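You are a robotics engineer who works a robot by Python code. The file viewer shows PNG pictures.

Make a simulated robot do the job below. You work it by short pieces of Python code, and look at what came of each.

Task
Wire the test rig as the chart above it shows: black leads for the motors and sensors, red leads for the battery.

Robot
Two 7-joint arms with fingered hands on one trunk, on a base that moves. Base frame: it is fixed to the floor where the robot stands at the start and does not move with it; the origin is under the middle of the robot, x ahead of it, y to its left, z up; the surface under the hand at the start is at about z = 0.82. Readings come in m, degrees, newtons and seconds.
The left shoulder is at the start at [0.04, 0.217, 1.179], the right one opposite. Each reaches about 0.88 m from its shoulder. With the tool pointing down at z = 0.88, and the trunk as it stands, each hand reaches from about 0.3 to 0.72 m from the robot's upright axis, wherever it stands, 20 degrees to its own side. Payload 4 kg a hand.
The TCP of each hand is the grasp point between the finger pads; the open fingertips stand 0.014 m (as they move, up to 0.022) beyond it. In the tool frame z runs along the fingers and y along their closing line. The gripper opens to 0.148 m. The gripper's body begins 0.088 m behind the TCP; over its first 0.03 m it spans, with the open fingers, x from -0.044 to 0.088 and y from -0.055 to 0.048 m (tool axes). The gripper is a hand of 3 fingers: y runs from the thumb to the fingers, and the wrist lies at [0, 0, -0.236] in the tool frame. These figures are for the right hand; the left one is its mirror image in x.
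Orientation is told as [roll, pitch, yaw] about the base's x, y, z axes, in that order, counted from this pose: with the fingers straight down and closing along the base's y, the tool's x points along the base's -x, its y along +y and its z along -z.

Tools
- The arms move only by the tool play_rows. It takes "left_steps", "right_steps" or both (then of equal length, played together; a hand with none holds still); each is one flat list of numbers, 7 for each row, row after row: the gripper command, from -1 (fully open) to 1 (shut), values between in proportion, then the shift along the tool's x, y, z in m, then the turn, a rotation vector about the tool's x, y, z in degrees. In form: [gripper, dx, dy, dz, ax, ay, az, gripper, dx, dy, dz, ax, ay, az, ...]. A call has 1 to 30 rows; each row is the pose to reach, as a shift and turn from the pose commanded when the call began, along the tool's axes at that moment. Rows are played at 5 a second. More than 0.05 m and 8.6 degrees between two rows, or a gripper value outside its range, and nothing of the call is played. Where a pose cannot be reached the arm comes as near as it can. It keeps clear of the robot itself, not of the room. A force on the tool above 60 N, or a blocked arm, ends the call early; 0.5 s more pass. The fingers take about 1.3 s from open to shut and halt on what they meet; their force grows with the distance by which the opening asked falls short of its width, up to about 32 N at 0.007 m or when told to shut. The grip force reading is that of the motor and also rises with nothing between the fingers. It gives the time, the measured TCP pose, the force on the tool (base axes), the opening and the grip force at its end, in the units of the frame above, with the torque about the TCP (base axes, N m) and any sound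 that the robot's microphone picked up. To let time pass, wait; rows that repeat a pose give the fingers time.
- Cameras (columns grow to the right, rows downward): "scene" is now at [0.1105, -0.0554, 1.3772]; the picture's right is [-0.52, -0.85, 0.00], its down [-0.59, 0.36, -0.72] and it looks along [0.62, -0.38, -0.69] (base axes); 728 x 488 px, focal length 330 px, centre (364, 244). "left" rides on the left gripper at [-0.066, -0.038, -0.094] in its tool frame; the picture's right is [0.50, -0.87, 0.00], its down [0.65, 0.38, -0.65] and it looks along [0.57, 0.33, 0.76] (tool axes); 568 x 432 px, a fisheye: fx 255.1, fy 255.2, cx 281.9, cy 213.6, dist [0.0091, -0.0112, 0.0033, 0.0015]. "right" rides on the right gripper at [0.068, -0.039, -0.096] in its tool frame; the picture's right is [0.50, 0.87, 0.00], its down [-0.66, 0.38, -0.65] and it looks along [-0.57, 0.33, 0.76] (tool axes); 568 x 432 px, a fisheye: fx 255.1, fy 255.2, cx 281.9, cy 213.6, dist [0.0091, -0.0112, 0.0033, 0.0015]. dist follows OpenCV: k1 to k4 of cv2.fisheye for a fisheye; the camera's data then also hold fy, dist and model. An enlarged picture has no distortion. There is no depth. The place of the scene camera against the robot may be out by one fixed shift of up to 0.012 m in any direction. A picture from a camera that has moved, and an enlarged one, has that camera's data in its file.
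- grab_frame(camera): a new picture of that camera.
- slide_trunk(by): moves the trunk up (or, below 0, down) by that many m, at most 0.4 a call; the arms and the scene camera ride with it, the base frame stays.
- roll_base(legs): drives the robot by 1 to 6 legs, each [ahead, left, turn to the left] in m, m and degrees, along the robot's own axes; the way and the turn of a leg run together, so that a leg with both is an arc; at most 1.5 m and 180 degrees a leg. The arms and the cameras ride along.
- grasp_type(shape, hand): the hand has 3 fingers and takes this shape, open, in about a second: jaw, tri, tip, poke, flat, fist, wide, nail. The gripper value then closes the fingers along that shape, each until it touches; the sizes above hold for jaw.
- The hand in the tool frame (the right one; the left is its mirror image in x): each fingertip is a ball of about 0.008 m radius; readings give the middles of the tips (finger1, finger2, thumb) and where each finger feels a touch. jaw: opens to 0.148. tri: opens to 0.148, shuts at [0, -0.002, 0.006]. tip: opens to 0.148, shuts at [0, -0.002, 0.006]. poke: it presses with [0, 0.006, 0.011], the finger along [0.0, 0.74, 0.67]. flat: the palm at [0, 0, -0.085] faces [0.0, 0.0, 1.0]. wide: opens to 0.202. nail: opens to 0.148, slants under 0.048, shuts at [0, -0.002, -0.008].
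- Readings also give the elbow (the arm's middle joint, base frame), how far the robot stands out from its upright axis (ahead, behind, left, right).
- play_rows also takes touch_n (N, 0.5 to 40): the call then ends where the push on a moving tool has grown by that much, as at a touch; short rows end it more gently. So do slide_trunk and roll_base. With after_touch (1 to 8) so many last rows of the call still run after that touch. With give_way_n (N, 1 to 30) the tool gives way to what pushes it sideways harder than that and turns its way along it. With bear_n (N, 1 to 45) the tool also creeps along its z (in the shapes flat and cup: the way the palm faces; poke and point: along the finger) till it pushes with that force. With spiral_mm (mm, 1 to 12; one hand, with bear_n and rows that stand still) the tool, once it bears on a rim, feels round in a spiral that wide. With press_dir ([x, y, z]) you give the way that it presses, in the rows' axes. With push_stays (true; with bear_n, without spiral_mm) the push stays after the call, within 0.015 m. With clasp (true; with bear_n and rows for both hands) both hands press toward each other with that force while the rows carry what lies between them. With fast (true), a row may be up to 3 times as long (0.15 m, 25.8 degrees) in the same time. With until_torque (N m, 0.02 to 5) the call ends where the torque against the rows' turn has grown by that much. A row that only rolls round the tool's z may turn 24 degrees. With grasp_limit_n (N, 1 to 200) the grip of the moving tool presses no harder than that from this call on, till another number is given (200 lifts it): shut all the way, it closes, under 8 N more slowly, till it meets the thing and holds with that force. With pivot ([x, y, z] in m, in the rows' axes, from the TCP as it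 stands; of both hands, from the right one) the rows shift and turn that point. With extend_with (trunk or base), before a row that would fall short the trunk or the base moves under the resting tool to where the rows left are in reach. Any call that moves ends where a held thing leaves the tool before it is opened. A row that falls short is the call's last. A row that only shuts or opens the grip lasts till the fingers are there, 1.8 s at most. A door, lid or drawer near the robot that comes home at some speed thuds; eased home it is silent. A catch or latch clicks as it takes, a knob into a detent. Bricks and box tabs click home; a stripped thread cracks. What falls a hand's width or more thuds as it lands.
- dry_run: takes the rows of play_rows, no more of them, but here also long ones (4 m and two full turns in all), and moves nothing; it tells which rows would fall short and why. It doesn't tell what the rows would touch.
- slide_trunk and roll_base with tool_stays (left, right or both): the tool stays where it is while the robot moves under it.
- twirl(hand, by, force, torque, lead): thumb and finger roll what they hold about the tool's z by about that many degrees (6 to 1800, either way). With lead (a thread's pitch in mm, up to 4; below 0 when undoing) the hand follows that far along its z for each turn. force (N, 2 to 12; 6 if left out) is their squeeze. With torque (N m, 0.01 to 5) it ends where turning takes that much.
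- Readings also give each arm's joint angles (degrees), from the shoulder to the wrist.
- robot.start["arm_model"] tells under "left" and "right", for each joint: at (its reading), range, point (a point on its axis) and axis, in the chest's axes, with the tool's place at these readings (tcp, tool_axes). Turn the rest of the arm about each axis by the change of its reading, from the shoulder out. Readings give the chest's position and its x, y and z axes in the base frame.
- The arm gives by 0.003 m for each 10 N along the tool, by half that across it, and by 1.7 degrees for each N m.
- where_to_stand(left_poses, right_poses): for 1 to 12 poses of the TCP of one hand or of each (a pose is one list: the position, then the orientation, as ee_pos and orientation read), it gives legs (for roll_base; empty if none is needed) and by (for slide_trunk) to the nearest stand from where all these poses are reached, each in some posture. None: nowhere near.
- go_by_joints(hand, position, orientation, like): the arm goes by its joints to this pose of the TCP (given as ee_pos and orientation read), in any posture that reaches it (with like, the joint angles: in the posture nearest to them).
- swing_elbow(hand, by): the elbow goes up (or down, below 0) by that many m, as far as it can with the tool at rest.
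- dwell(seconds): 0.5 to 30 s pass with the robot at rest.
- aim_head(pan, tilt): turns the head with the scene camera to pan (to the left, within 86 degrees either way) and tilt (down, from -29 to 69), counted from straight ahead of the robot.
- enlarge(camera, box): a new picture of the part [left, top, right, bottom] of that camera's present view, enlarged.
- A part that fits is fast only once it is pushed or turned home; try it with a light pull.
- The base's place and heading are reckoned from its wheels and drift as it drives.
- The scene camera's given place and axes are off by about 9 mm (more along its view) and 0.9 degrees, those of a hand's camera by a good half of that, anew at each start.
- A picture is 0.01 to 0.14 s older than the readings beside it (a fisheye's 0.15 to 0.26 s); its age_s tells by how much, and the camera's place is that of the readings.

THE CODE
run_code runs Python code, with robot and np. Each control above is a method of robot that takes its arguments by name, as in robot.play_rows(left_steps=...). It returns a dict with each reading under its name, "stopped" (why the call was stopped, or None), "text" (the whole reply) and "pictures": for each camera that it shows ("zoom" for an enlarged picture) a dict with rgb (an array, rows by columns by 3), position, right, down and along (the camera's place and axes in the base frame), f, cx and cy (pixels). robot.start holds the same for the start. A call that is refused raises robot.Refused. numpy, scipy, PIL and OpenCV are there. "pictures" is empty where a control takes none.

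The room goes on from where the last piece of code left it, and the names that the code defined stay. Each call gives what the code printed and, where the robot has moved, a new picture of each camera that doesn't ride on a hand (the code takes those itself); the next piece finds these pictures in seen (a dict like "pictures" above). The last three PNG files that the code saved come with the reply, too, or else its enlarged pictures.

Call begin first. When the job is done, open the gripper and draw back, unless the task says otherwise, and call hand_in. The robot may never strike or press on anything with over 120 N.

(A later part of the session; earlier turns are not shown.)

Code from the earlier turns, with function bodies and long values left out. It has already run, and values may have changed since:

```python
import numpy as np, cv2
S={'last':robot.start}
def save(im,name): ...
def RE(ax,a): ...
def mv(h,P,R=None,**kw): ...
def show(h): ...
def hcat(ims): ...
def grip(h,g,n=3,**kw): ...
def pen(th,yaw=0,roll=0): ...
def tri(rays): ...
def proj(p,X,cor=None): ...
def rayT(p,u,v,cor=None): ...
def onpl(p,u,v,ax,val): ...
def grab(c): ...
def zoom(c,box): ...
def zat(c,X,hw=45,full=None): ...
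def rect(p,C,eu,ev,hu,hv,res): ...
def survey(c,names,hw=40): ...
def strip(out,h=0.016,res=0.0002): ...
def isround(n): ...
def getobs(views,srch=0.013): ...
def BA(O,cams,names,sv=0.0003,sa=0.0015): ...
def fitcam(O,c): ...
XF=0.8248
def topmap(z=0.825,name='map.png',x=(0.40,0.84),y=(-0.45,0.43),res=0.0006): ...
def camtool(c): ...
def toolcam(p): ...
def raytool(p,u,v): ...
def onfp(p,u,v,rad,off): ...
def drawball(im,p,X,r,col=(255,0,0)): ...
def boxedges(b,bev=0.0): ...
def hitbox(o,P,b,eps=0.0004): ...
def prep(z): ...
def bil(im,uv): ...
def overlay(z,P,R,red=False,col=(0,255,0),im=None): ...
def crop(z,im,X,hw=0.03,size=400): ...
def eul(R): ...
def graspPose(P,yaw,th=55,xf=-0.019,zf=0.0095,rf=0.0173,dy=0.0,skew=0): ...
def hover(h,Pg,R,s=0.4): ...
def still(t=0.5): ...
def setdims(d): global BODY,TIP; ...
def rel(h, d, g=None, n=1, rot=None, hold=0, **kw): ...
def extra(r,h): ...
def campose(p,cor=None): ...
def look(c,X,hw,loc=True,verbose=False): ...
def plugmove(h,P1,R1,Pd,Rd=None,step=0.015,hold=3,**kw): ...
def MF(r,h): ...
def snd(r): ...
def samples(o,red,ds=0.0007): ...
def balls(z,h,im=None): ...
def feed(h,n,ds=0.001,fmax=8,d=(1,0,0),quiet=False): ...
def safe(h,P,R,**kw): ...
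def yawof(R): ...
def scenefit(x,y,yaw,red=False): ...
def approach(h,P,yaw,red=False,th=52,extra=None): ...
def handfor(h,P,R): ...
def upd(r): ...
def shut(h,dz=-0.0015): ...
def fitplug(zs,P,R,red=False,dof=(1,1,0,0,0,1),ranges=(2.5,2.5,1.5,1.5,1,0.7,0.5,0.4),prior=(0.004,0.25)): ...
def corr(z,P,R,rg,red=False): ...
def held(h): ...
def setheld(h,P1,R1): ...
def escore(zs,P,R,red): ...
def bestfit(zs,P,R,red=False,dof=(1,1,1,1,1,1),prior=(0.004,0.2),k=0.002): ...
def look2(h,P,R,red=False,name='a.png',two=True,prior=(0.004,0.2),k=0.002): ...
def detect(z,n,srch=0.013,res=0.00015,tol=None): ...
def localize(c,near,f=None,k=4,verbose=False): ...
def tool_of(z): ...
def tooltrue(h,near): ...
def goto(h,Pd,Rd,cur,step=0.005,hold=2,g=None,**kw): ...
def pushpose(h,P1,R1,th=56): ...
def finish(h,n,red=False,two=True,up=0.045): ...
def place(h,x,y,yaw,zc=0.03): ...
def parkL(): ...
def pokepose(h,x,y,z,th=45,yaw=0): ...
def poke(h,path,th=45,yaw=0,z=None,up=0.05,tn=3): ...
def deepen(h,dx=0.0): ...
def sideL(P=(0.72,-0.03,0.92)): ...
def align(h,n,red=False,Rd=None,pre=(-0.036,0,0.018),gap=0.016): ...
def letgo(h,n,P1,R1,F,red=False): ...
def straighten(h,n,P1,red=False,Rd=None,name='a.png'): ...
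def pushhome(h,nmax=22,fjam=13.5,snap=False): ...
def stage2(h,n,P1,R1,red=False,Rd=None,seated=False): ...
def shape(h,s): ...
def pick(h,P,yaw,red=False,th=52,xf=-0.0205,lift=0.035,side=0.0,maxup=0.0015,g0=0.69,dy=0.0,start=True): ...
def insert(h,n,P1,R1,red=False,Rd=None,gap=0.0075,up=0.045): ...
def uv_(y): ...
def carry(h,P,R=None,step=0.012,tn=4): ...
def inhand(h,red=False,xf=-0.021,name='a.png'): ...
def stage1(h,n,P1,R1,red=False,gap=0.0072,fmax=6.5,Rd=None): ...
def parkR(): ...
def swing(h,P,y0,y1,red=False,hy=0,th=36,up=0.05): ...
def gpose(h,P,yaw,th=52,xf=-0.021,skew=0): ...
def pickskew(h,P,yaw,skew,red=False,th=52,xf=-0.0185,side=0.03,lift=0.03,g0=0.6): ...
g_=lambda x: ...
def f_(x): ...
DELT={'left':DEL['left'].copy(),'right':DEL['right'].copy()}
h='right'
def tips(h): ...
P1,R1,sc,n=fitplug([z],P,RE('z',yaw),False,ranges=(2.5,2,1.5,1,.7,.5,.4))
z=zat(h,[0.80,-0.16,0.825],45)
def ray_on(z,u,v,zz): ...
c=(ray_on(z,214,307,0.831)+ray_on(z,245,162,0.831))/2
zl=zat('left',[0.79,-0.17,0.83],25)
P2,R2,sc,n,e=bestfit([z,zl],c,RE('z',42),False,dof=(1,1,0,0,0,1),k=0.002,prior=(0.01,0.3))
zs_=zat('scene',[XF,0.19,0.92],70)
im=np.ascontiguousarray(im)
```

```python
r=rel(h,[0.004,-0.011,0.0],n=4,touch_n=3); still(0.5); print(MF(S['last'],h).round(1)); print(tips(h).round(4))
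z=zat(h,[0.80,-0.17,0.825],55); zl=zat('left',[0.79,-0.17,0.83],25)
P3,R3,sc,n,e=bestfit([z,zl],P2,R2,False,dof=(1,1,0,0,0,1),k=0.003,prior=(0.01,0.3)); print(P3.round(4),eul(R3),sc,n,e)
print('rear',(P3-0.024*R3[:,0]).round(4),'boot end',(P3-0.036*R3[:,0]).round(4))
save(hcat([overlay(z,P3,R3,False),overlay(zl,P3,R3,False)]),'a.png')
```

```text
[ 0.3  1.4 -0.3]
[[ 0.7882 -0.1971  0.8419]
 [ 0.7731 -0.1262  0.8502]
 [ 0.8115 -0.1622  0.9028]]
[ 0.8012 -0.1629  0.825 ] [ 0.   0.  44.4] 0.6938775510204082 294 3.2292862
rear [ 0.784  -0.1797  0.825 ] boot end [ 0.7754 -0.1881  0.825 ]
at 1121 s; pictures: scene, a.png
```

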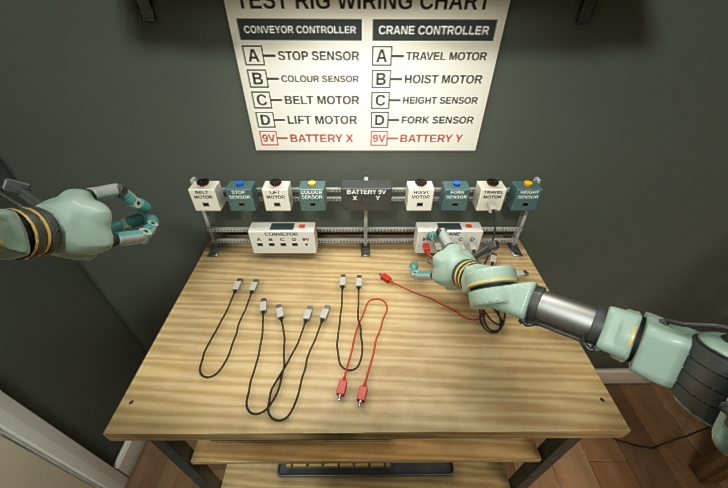

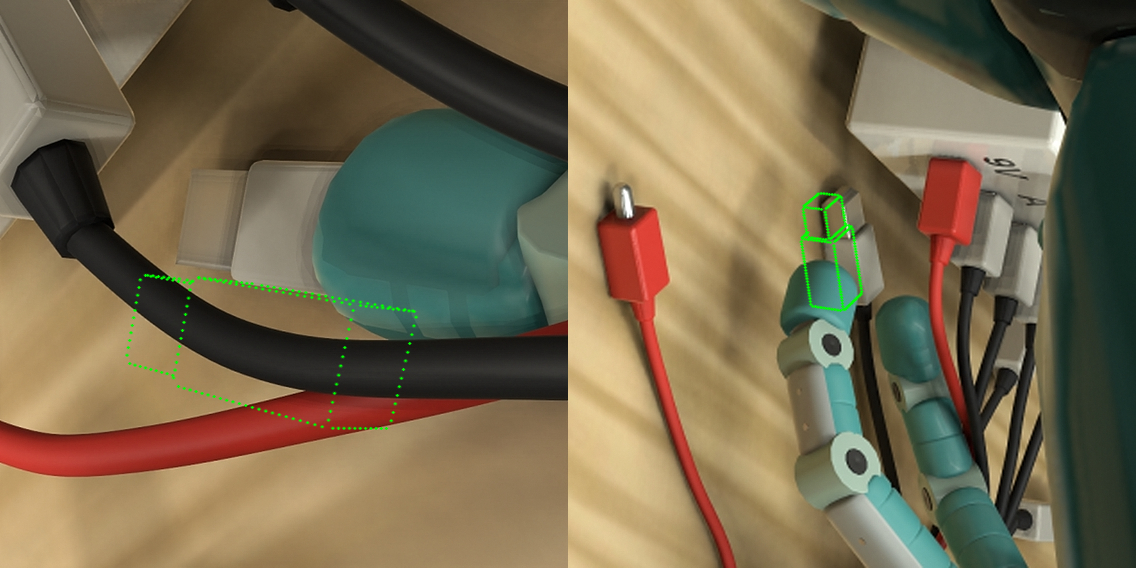

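```python
log=[]
for i in range(8):
    r=rel(h,[0,0,-0.001],hold=2); F=MF(r,h); log.append((F.round(1).tolist(),r.get('right_touch')))
    if F[2]>1.3: break
print(log); print(tips(h).round(4))
z0=zat(h,[0.80,-0.18,0.825],55)['rgb']
r=rel(h,[-0.004,0.02,0],n=7,hold=2,touch_n=4); print(MF(r,h).round(1),r.get('right_touch')); print(tips(h).round(4))
z=zat(h,[0.796,-0.16,0.825],55); zl=zat('left',[0.79,-0.17,0.83],25)
save(hcat([z0,z['rgb'],zl['rgb']]),'a.png')
```

```text
[([0.3, 1.6, 0.1], None), ([0.6, 1.0, 0.1], None), ([0.2, 1.3, 0.4], None), ([0.2, 1.1, 0.3], None), ([0.5, 0.4, 0.5], None), ([0.1, 0.8, 0.6], None), ([0.3, 0.9, 0.1], None), ([-0.6, 1.4, 1.2], None)]
[[ 0.7887 -0.1977  0.8338]
 [ 0.7731 -0.1259  0.8408]
 [ 0.8118 -0.1619  0.8932]]
[-0.3 -0.  -0. ] None
[[ 0.7856 -0.1788  0.8347]
 [ 0.77   -0.1064  0.8429]
 [ 0.8085 -0.1423  0.8954]]
at 1130 s; pictures: scene, a.png
```

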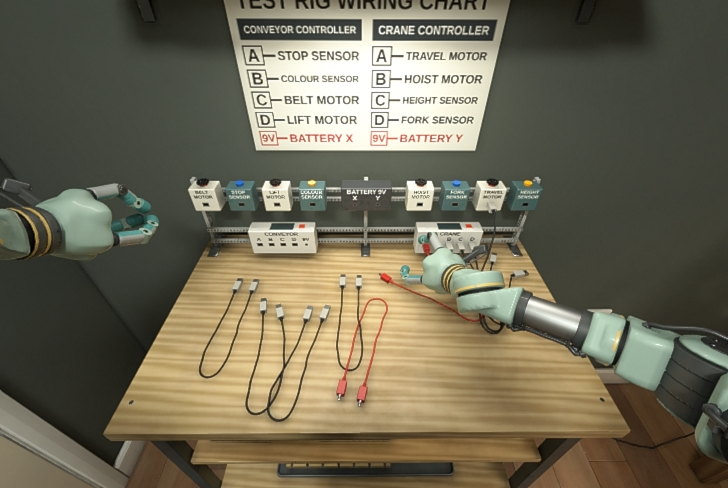

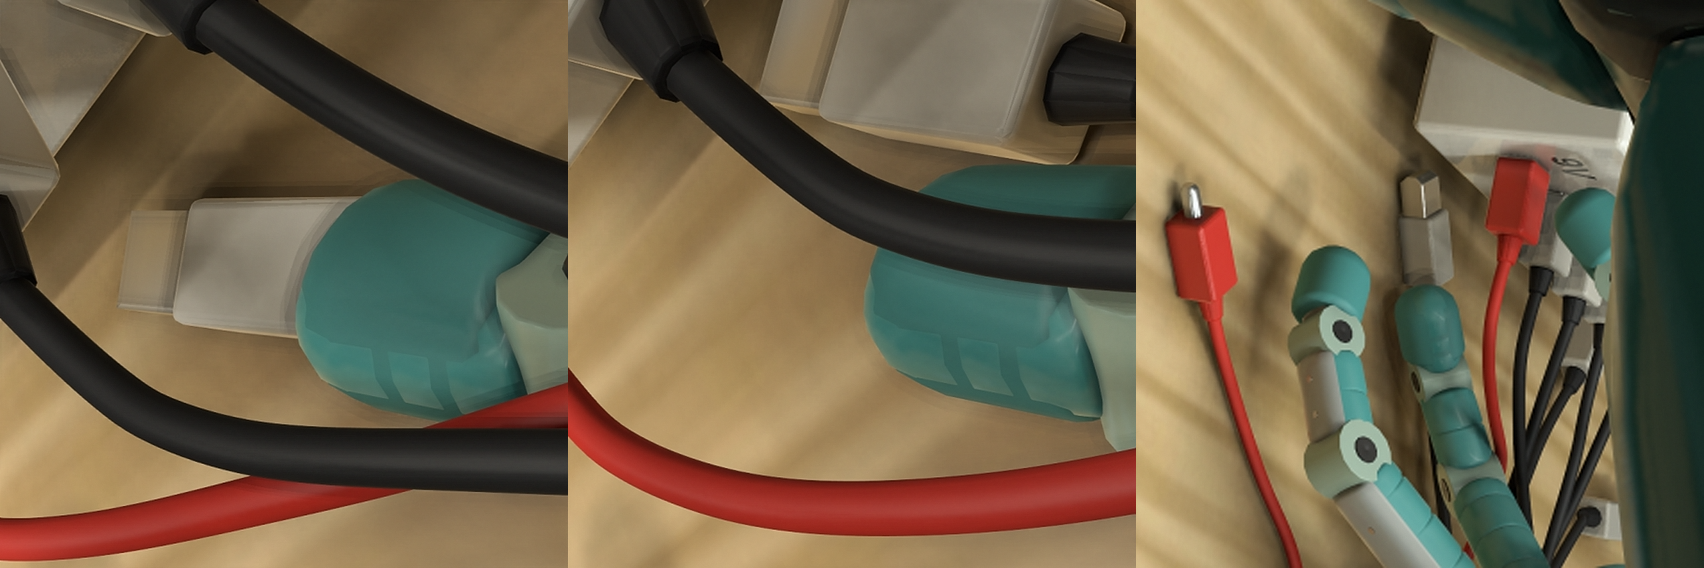

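```python
r=rel(h,[0,0,0.006],n=2); r=rel(h,[-0.004,0.06,0.002],n=12,hold=1,touch_n=3); print(MF(r,h).round(1))
r=rel(h,[-0.01,0.005,0.07],n=7,hold=1,touch_n=3); grip(h,0.6,3)
parkR(); still(0.5)
im=topmap(y=(-0.42,-0.02),x=(0.56,0.86),res=0.0003)
sideL((0.70,0.0,0.90)); still(0.6)
fl=grab('left'); zl=zat('left',[0.72,-0.21,0.85],80,fl); save(cv2.resize(zl['rgb'],None,fx=1.6,fy=1.6),'a.png')
```

```text
[ 0.1 -0.7  0. ]
at 1149 s; pictures: scene, map.png, a.png
```

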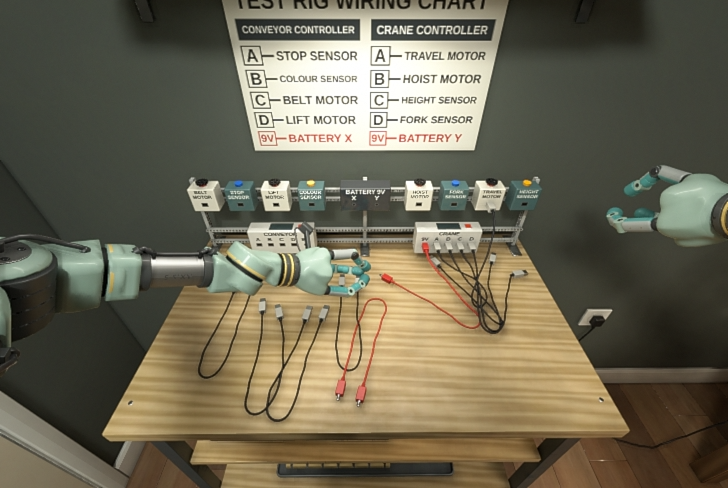

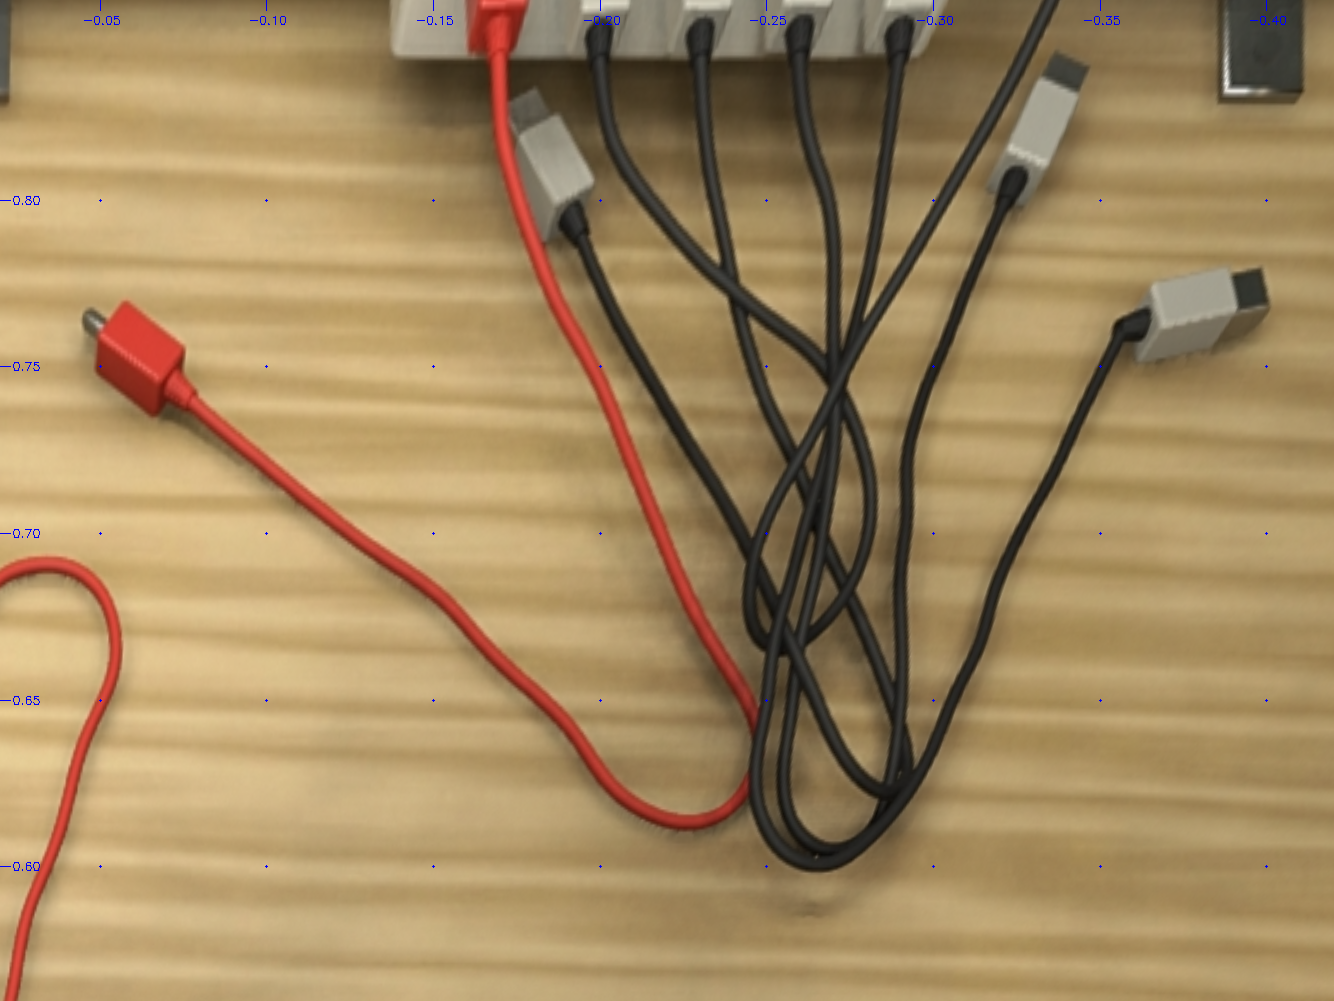

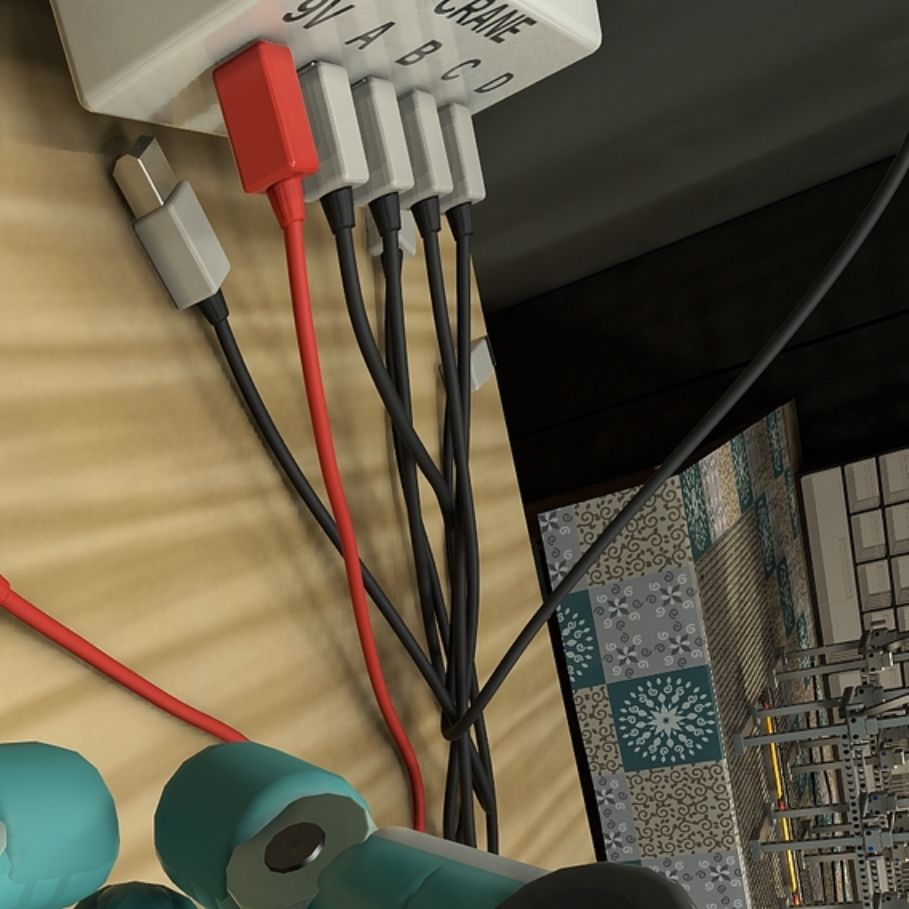

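```python
h='right'
zl2=zat('left',[0.65,-0.25,0.86],50)
safe(h,[0.60,-0.39,1.0],pen(35,25)); still(0.6); f1=grab(h); z1=zat(h,[0.65,-0.255,0.86],65,f1)
save(hcat([f1['rgb'],cv2.resize(z1['rgb'],None,fx=1.5,fy=1.5)]),'a.png')
zs_=zat('scene',[0.65,-0.25,0.86],40); save(hcat([zs_['rgb'],zl2['rgb']]),'b.png')
```

```text
at 1152 s; pictures: scene, a.png, b.png
```

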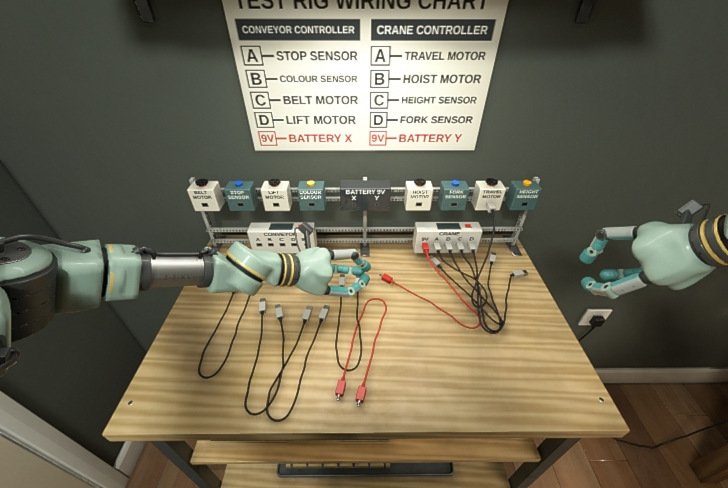

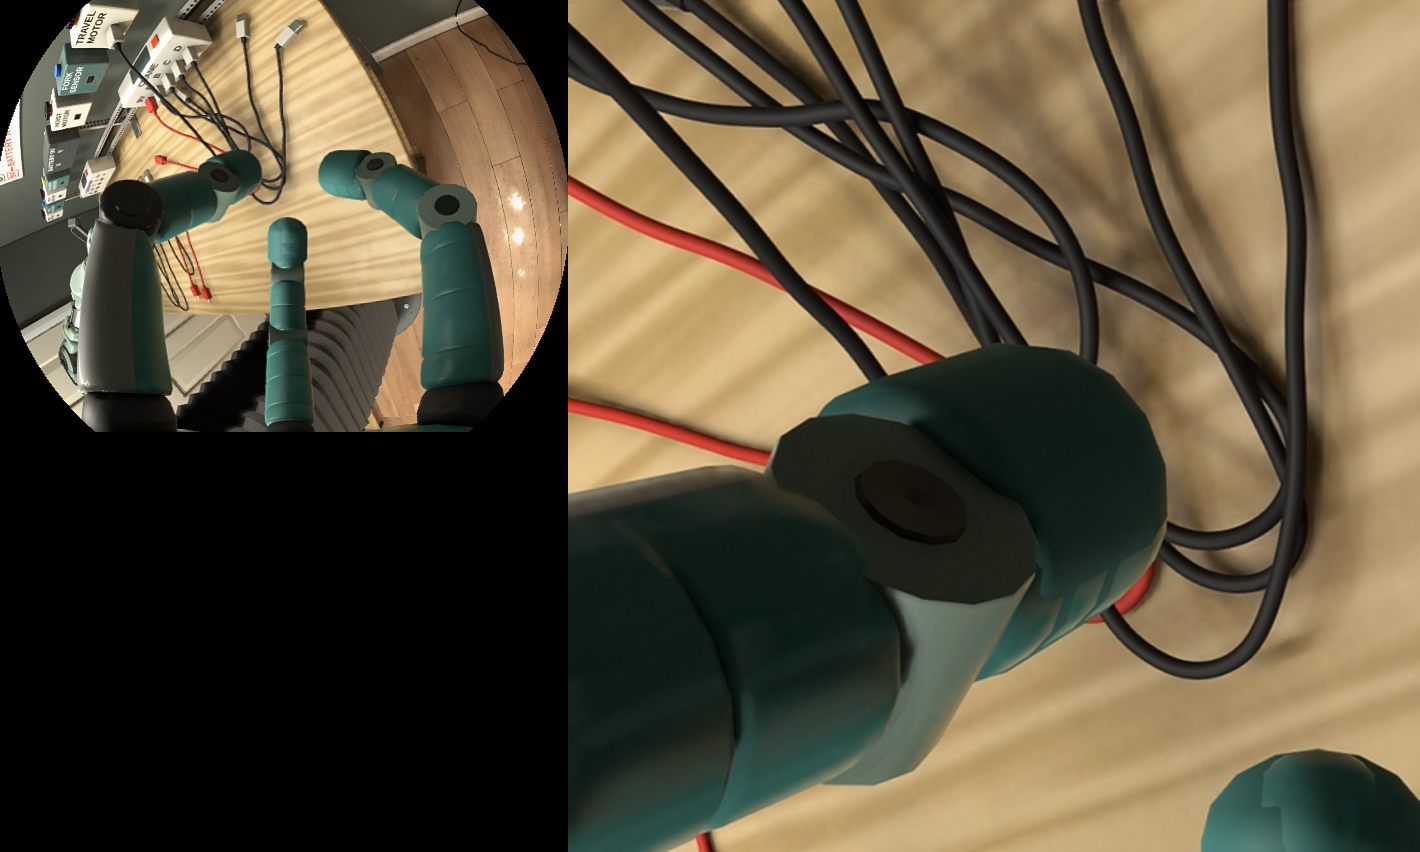

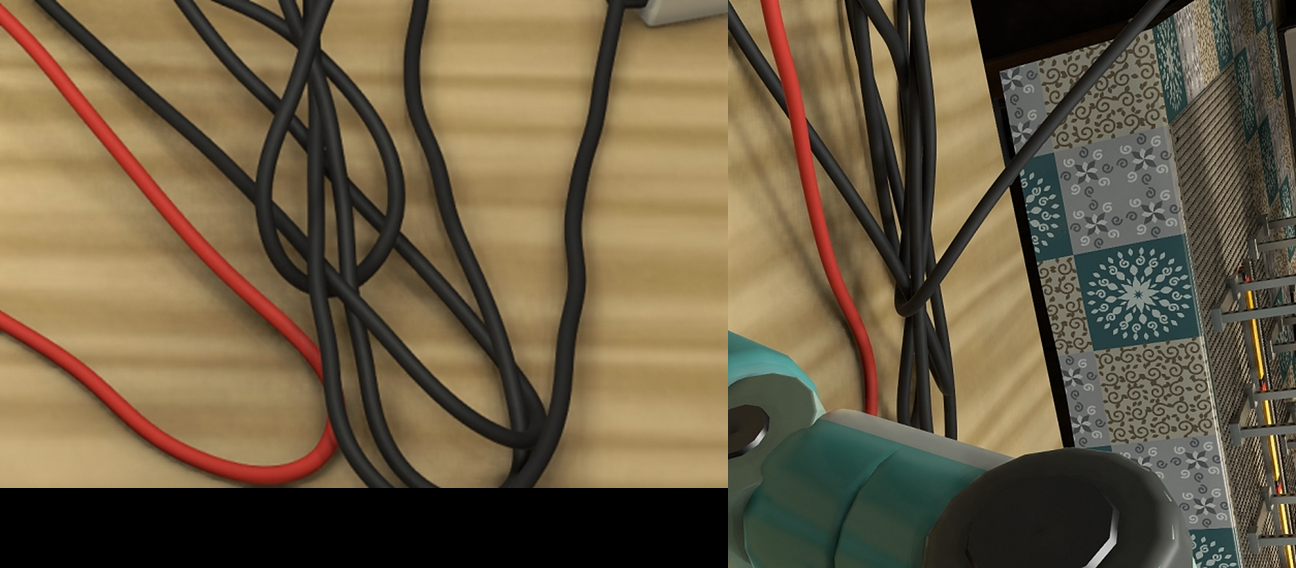

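```python
sideL((0.70,0.055,0.90))
h='right'; grip(h,-0.08,6); print(S['last']['right_fingertips'])
P,yaw,img=scenefit(0.814,-0.178,24)
Rk=pen(58,8,12); t1=np.array(S['last']['right_fingertips'][0])+DELT[h]*[0.6,1,1]
P0=np.array([0.770,-0.172,0.892])-Rk@t1; print(P0)
safe(h,[0.64,-0.36,1.08],pen(50,15),step=0.03)
safe(h,[0.68,P0[1],1.08],Rk); safe(h,[0.73,P0[1],0.96],Rk,step=0.02)
r=mv(h,P0,Rk,step=0.006,touch_n=3); still(0.6); print(tips(h).round(4),MF(S['last'],h).round(1))
f=grab(h); zl=zat('left',[0.74,-0.19,0.86],70)
save(hcat([cv2.resize(f['rgb'],None,fx=1.5,fy=1.5),zl['rgb'],img]),'a.png'); show(h)
```

```text
[[0.0411, 0.0239, 0.0073], [-0.0416, 0.024, 0.0063], [-0.0003, -0.0474, 0.0056]]
scene [ 0.8164 -0.1781  0.825 ] [ 0.   0.  18.4] 0.83 238
[ 0.76825153 -0.13581417  0.92745425]
[[ 0.77   -0.1719  0.8932]
 [ 0.758  -0.0921  0.9111]
 [ 0.802  -0.1397  0.9621]] [ 0.2 -0.1  0. ]
right T pos [ 0.7684 -0.1361  0.9271] ori [-58.  -12.2  97.8] F [0.1 0.1 0.3] w 0.0791 gf 0.1 elbow [ 0.39 -0.41  1.07] q [65.0, 35.0, -77.3, 95.2, 36.8, -58.5, -89.6]
at 1164 s; pictures: scene, a.png
```

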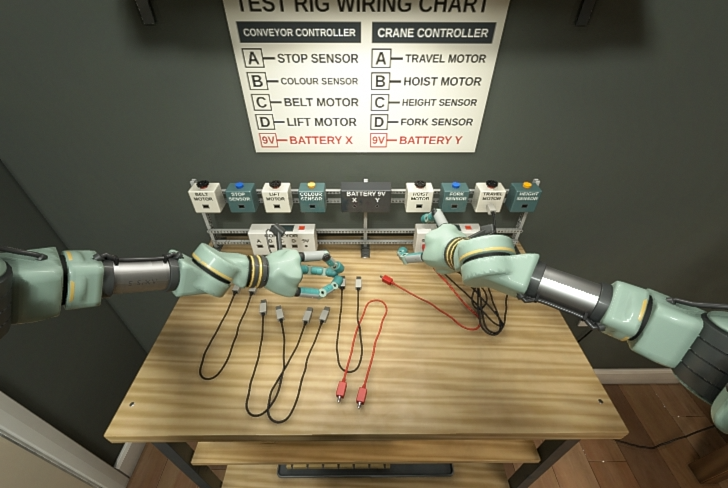

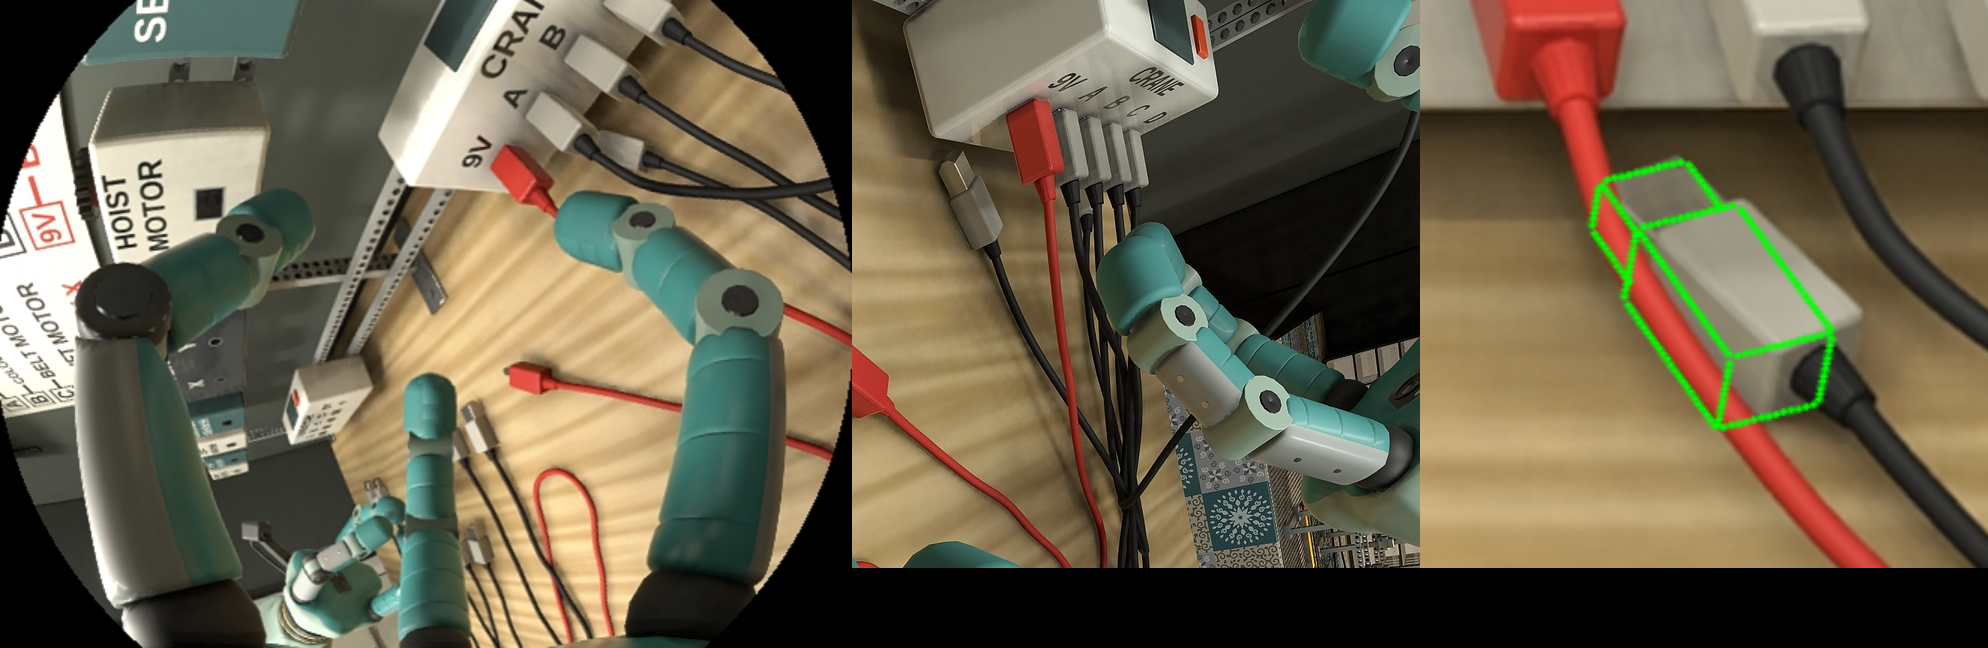

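```python
r=rel(h,[0.002,-0.003,-0.012],n=3,touch_n=3)
r=rel(h,[0,0,-0.037],n=10,touch_n=3); still(0.6); print(tips(h).round(4),MF(S['last'],h).round(1))
f=grab(h); zl=zat('left',[0.76,-0.19,0.84],55)
save(hcat([cv2.resize(f['rgb'],None,fx=1.5,fy=1.5),zl['rgb']]),'a.png')
```

```text
[[ 0.772  -0.176   0.8444]
 [ 0.76   -0.0962  0.8622]
 [ 0.8041 -0.1438  0.9131]] [0.2 0.1 0.1]
at 1168 s; pictures: scene, a.png
```

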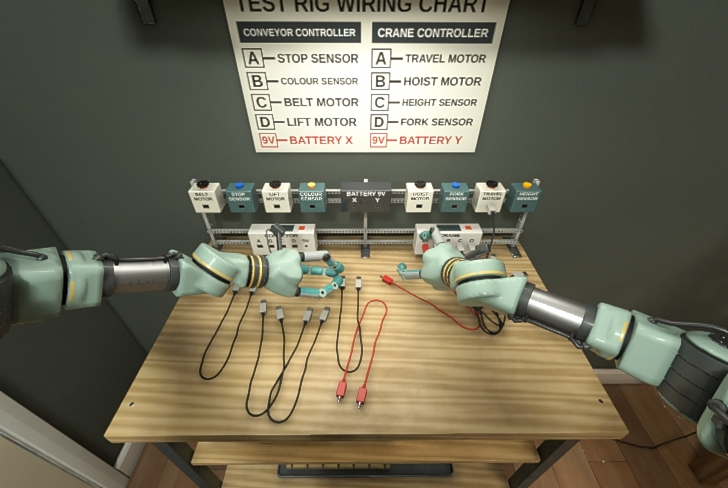

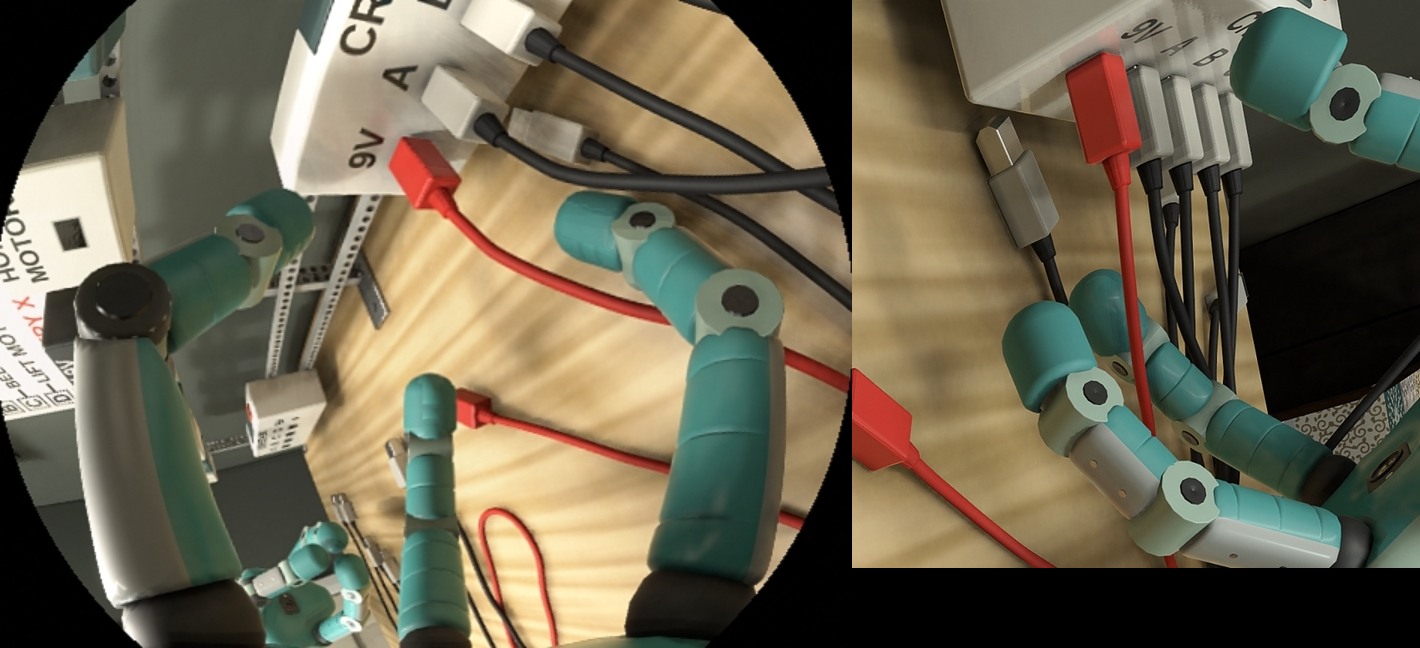

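```python
r=rel(h,[0.003,-0.034,-0.002],n=12,touch_n=3); still(0.6); print(tips(h).round(4),MF(S['last'],h).round(1))
f=grab(h); zl=zat('left',[0.77,-0.195,0.835],40); z=zat(h,[0.79,-0.195,0.83],70,f)
save(hcat([f['rgb'],z['rgb'],zl['rgb']]),'a.png')
```

```text
[[ 0.7751 -0.2098  0.8425]
 [ 0.7644 -0.1304  0.8608]
 [ 0.8085 -0.178   0.9117]] [ 0.1  0.6 -0.3]
at 1171 s; pictures: scene, a.png
```

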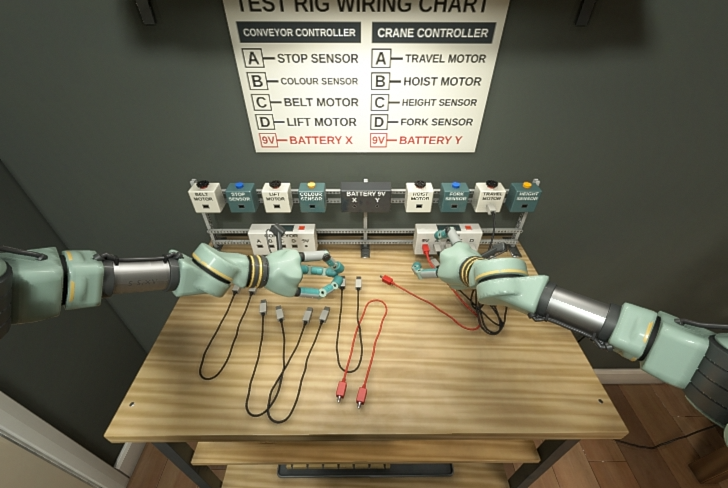

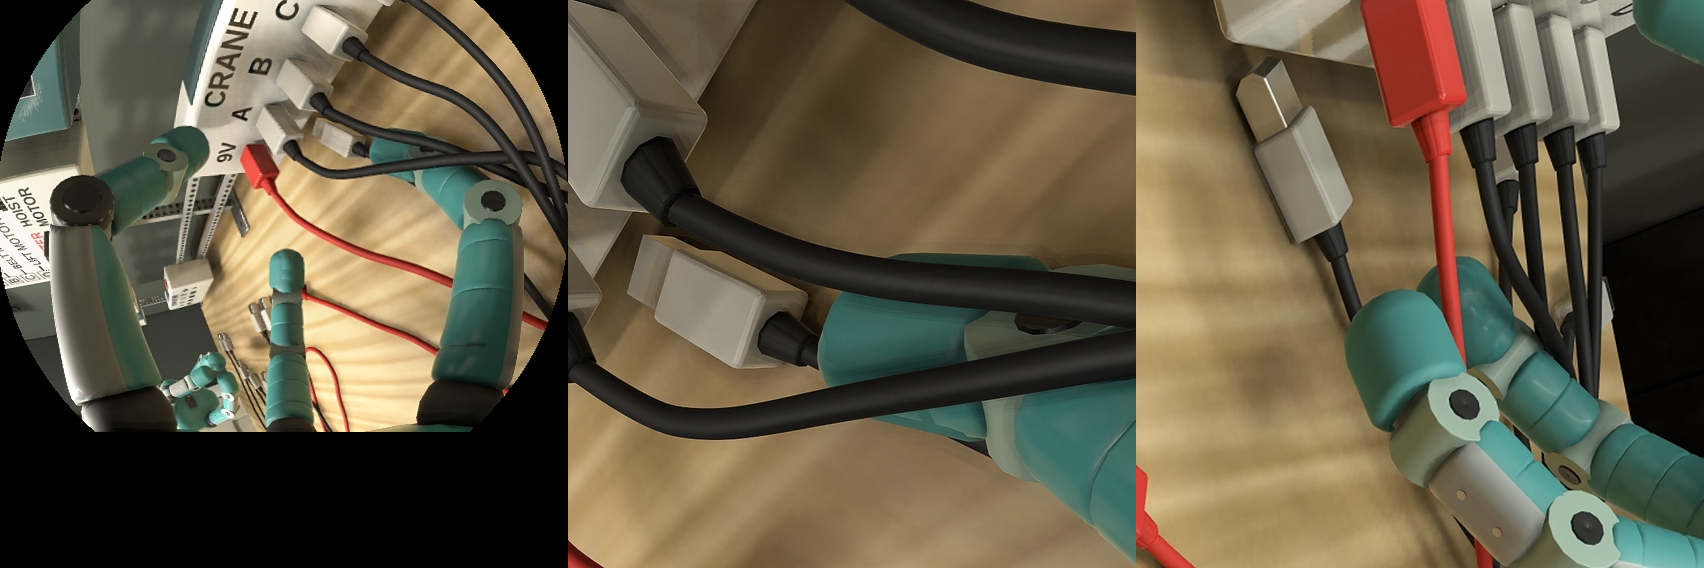

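```python
P3,R3,sc,n,e=bestfit([z,zl],P,RE('z',22),False,dof=(1,1,0,0,0,1),k=0.003,prior=(0.01,0.3)); print(P3.round(4),eul(R3),sc,n,e,'boot end',(P3-0.036*R3[:,0]).round(4))
r=rel(h,[0,-0.002,-0.0145],n=8,touch_n=2); still(0.5); print(tips(h).round(4),MF(S['last'],h).round(1),S['last'].get('right_touch'))
z0=zat(h,[0.79,-0.195,0.83],70)['rgb']
if r['stopped']: rel(h,[0,0,0.001])
r=rel(h,[-0.001,0.035,0],n=10,hold=1,touch_n=3); print(tips(h).round(4),MF(r,h).round(1),r.get('right_touch'))
f=grab(h); zl=zat('left',[0.77,-0.165,0.835],45); z=zat(h,[0.79,-0.16,0.83],70,f)
save(hcat([z0,z['rgb'],zl['rgb']]),'a.png')
```

```text
[ 0.8177 -0.179   0.825 ] [ 0.   0.  23.3] 0.6176470588235294 544 4.994859 boot end [ 0.7846 -0.1933  0.825 ]
[[ 0.7756 -0.2136  0.829 ]
 [ 0.7648 -0.1322  0.8466]
 [ 0.8088 -0.1798  0.8976]] [-0.1  0.1  0. ] None
[[ 0.7745 -0.1779  0.8285]
 [ 0.7637 -0.0965  0.8463]
 [ 0.8077 -0.1442  0.8972]] [ 0.3 -1.3 -0.8] None
at 1176 s; pictures: scene, a.png
```

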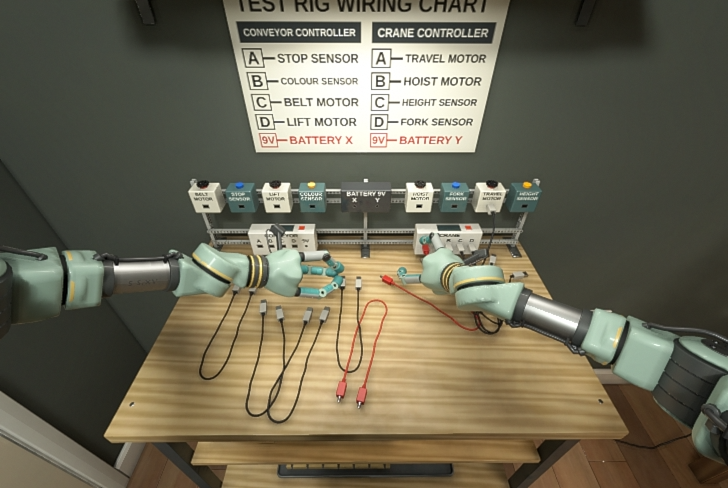

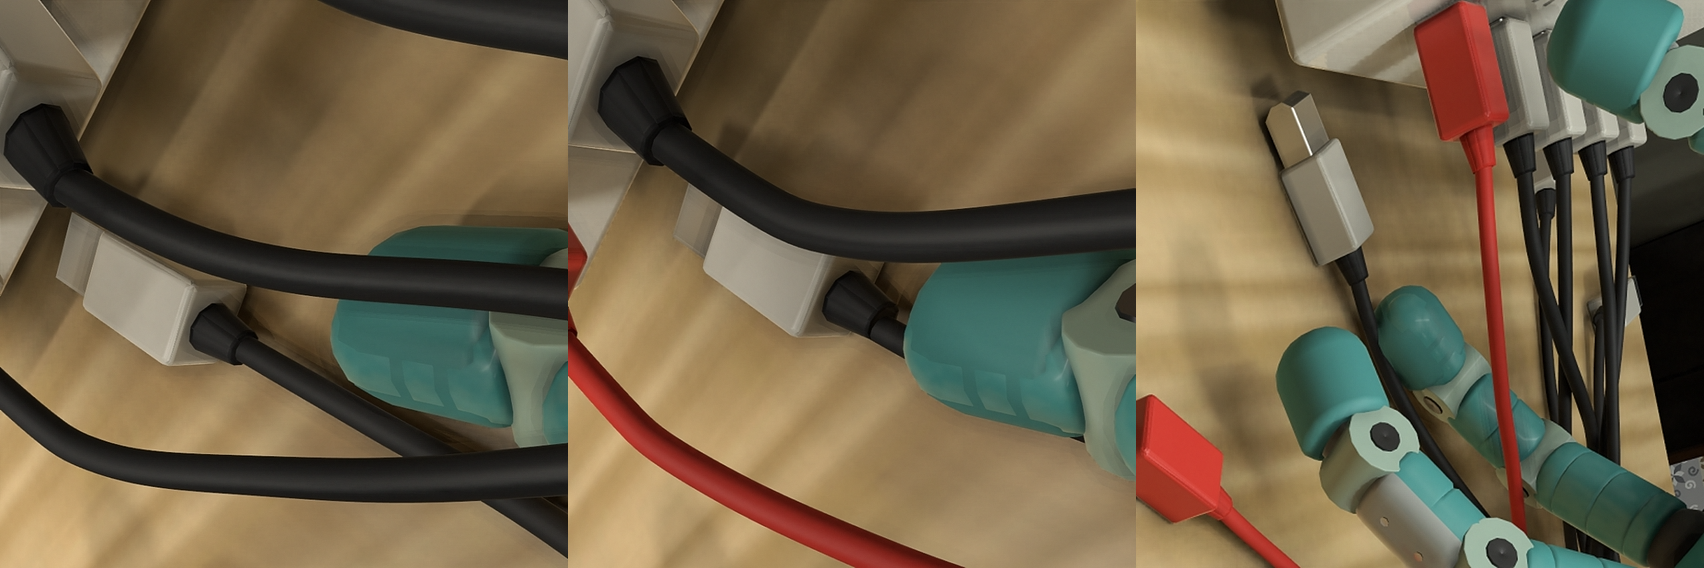

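```python
r=rel(h,[-0.004,0.022,-0.0005],n=7,hold=2,touch_n=3); print(tips(h).round(4),MF(r,h).round(1),r.get('right_touch'))
z0=zat('left',[0.77,-0.145,0.835],50)['rgb']
if np.linalg.norm(MF(r,h))<3.5:
    r=rel(h,[-0.008,0.023,0],n=7,hold=2,touch_n=3); print(tips(h).round(4),MF(r,h).round(1),r.get('right_touch'))
f=grab(h); zl=zat('left',[0.76,-0.125,0.835],60)
save(hcat([z0,f['rgb'],zl['rgb']]),'a.png')
```

```text
[[ 0.7705 -0.1552  0.829 ]
 [ 0.7596 -0.0749  0.8461]
 [ 0.8035 -0.1225  0.8972]] [-0.1 -0.4  0.6] None
[[ 0.7619 -0.1319  0.8263]
 [ 0.7508 -0.0517  0.8436]
 [ 0.7948 -0.0993  0.8945]] [-0.1 -0.1  0.5] None
at 1180 s; pictures: scene, a.png
```

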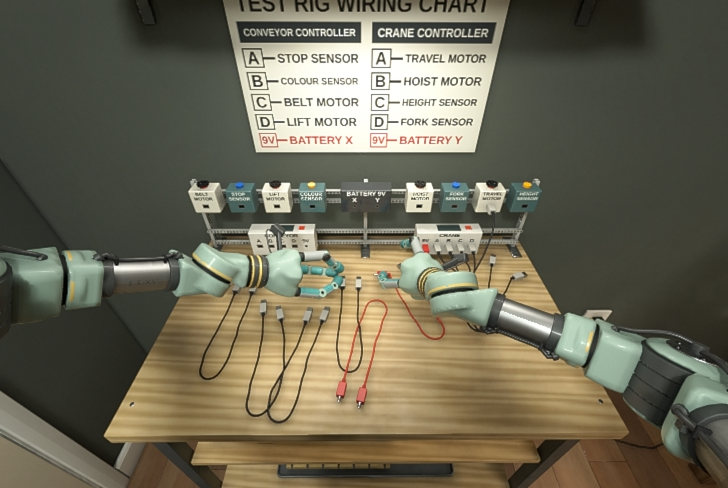

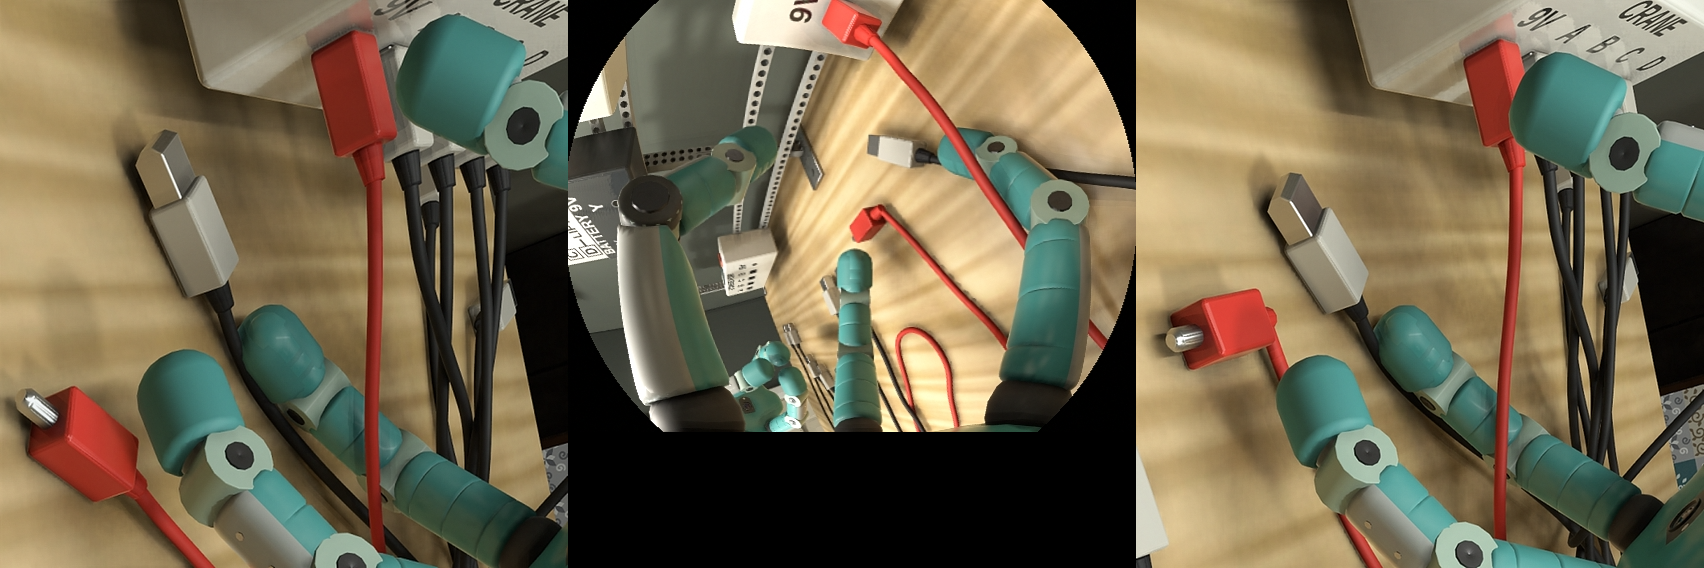

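```python
r=rel(h,[0.0,0.006,0.0005],n=2,hold=1,touch_n=3)
r=rel(h,[0.004,-0.042,0.006],n=10,touch_n=3); print(MF(r,h).round(1))
r=rel(h,[-0.002,-0.004,0.035],n=8,touch_n=3); print(MF(r,h).round(1)); f=grab(h)['rgb']
r=rel(h,[-0.03,0.0,0.04],n=6,touch_n=3); print(MF(r,h).round(1))
safe(h,[0.68,-0.14,1.08],Rk,step=0.025); grip(h,0.6,3); parkR(); 
safe('left',[0.68,0.10,0.98],pen(65,-55)); still(0.5)
im=topmap(y=(-0.42,0.06),x=(0.54,0.86),res=0.00035); save(f,'a.png')
```

```text
[ 0.   0.2 -0.8]
[0.5 0.5 0.3]
[-1.1 -0.7  0. ]
at 1197 s; pictures: scene, map.png, a.png
```

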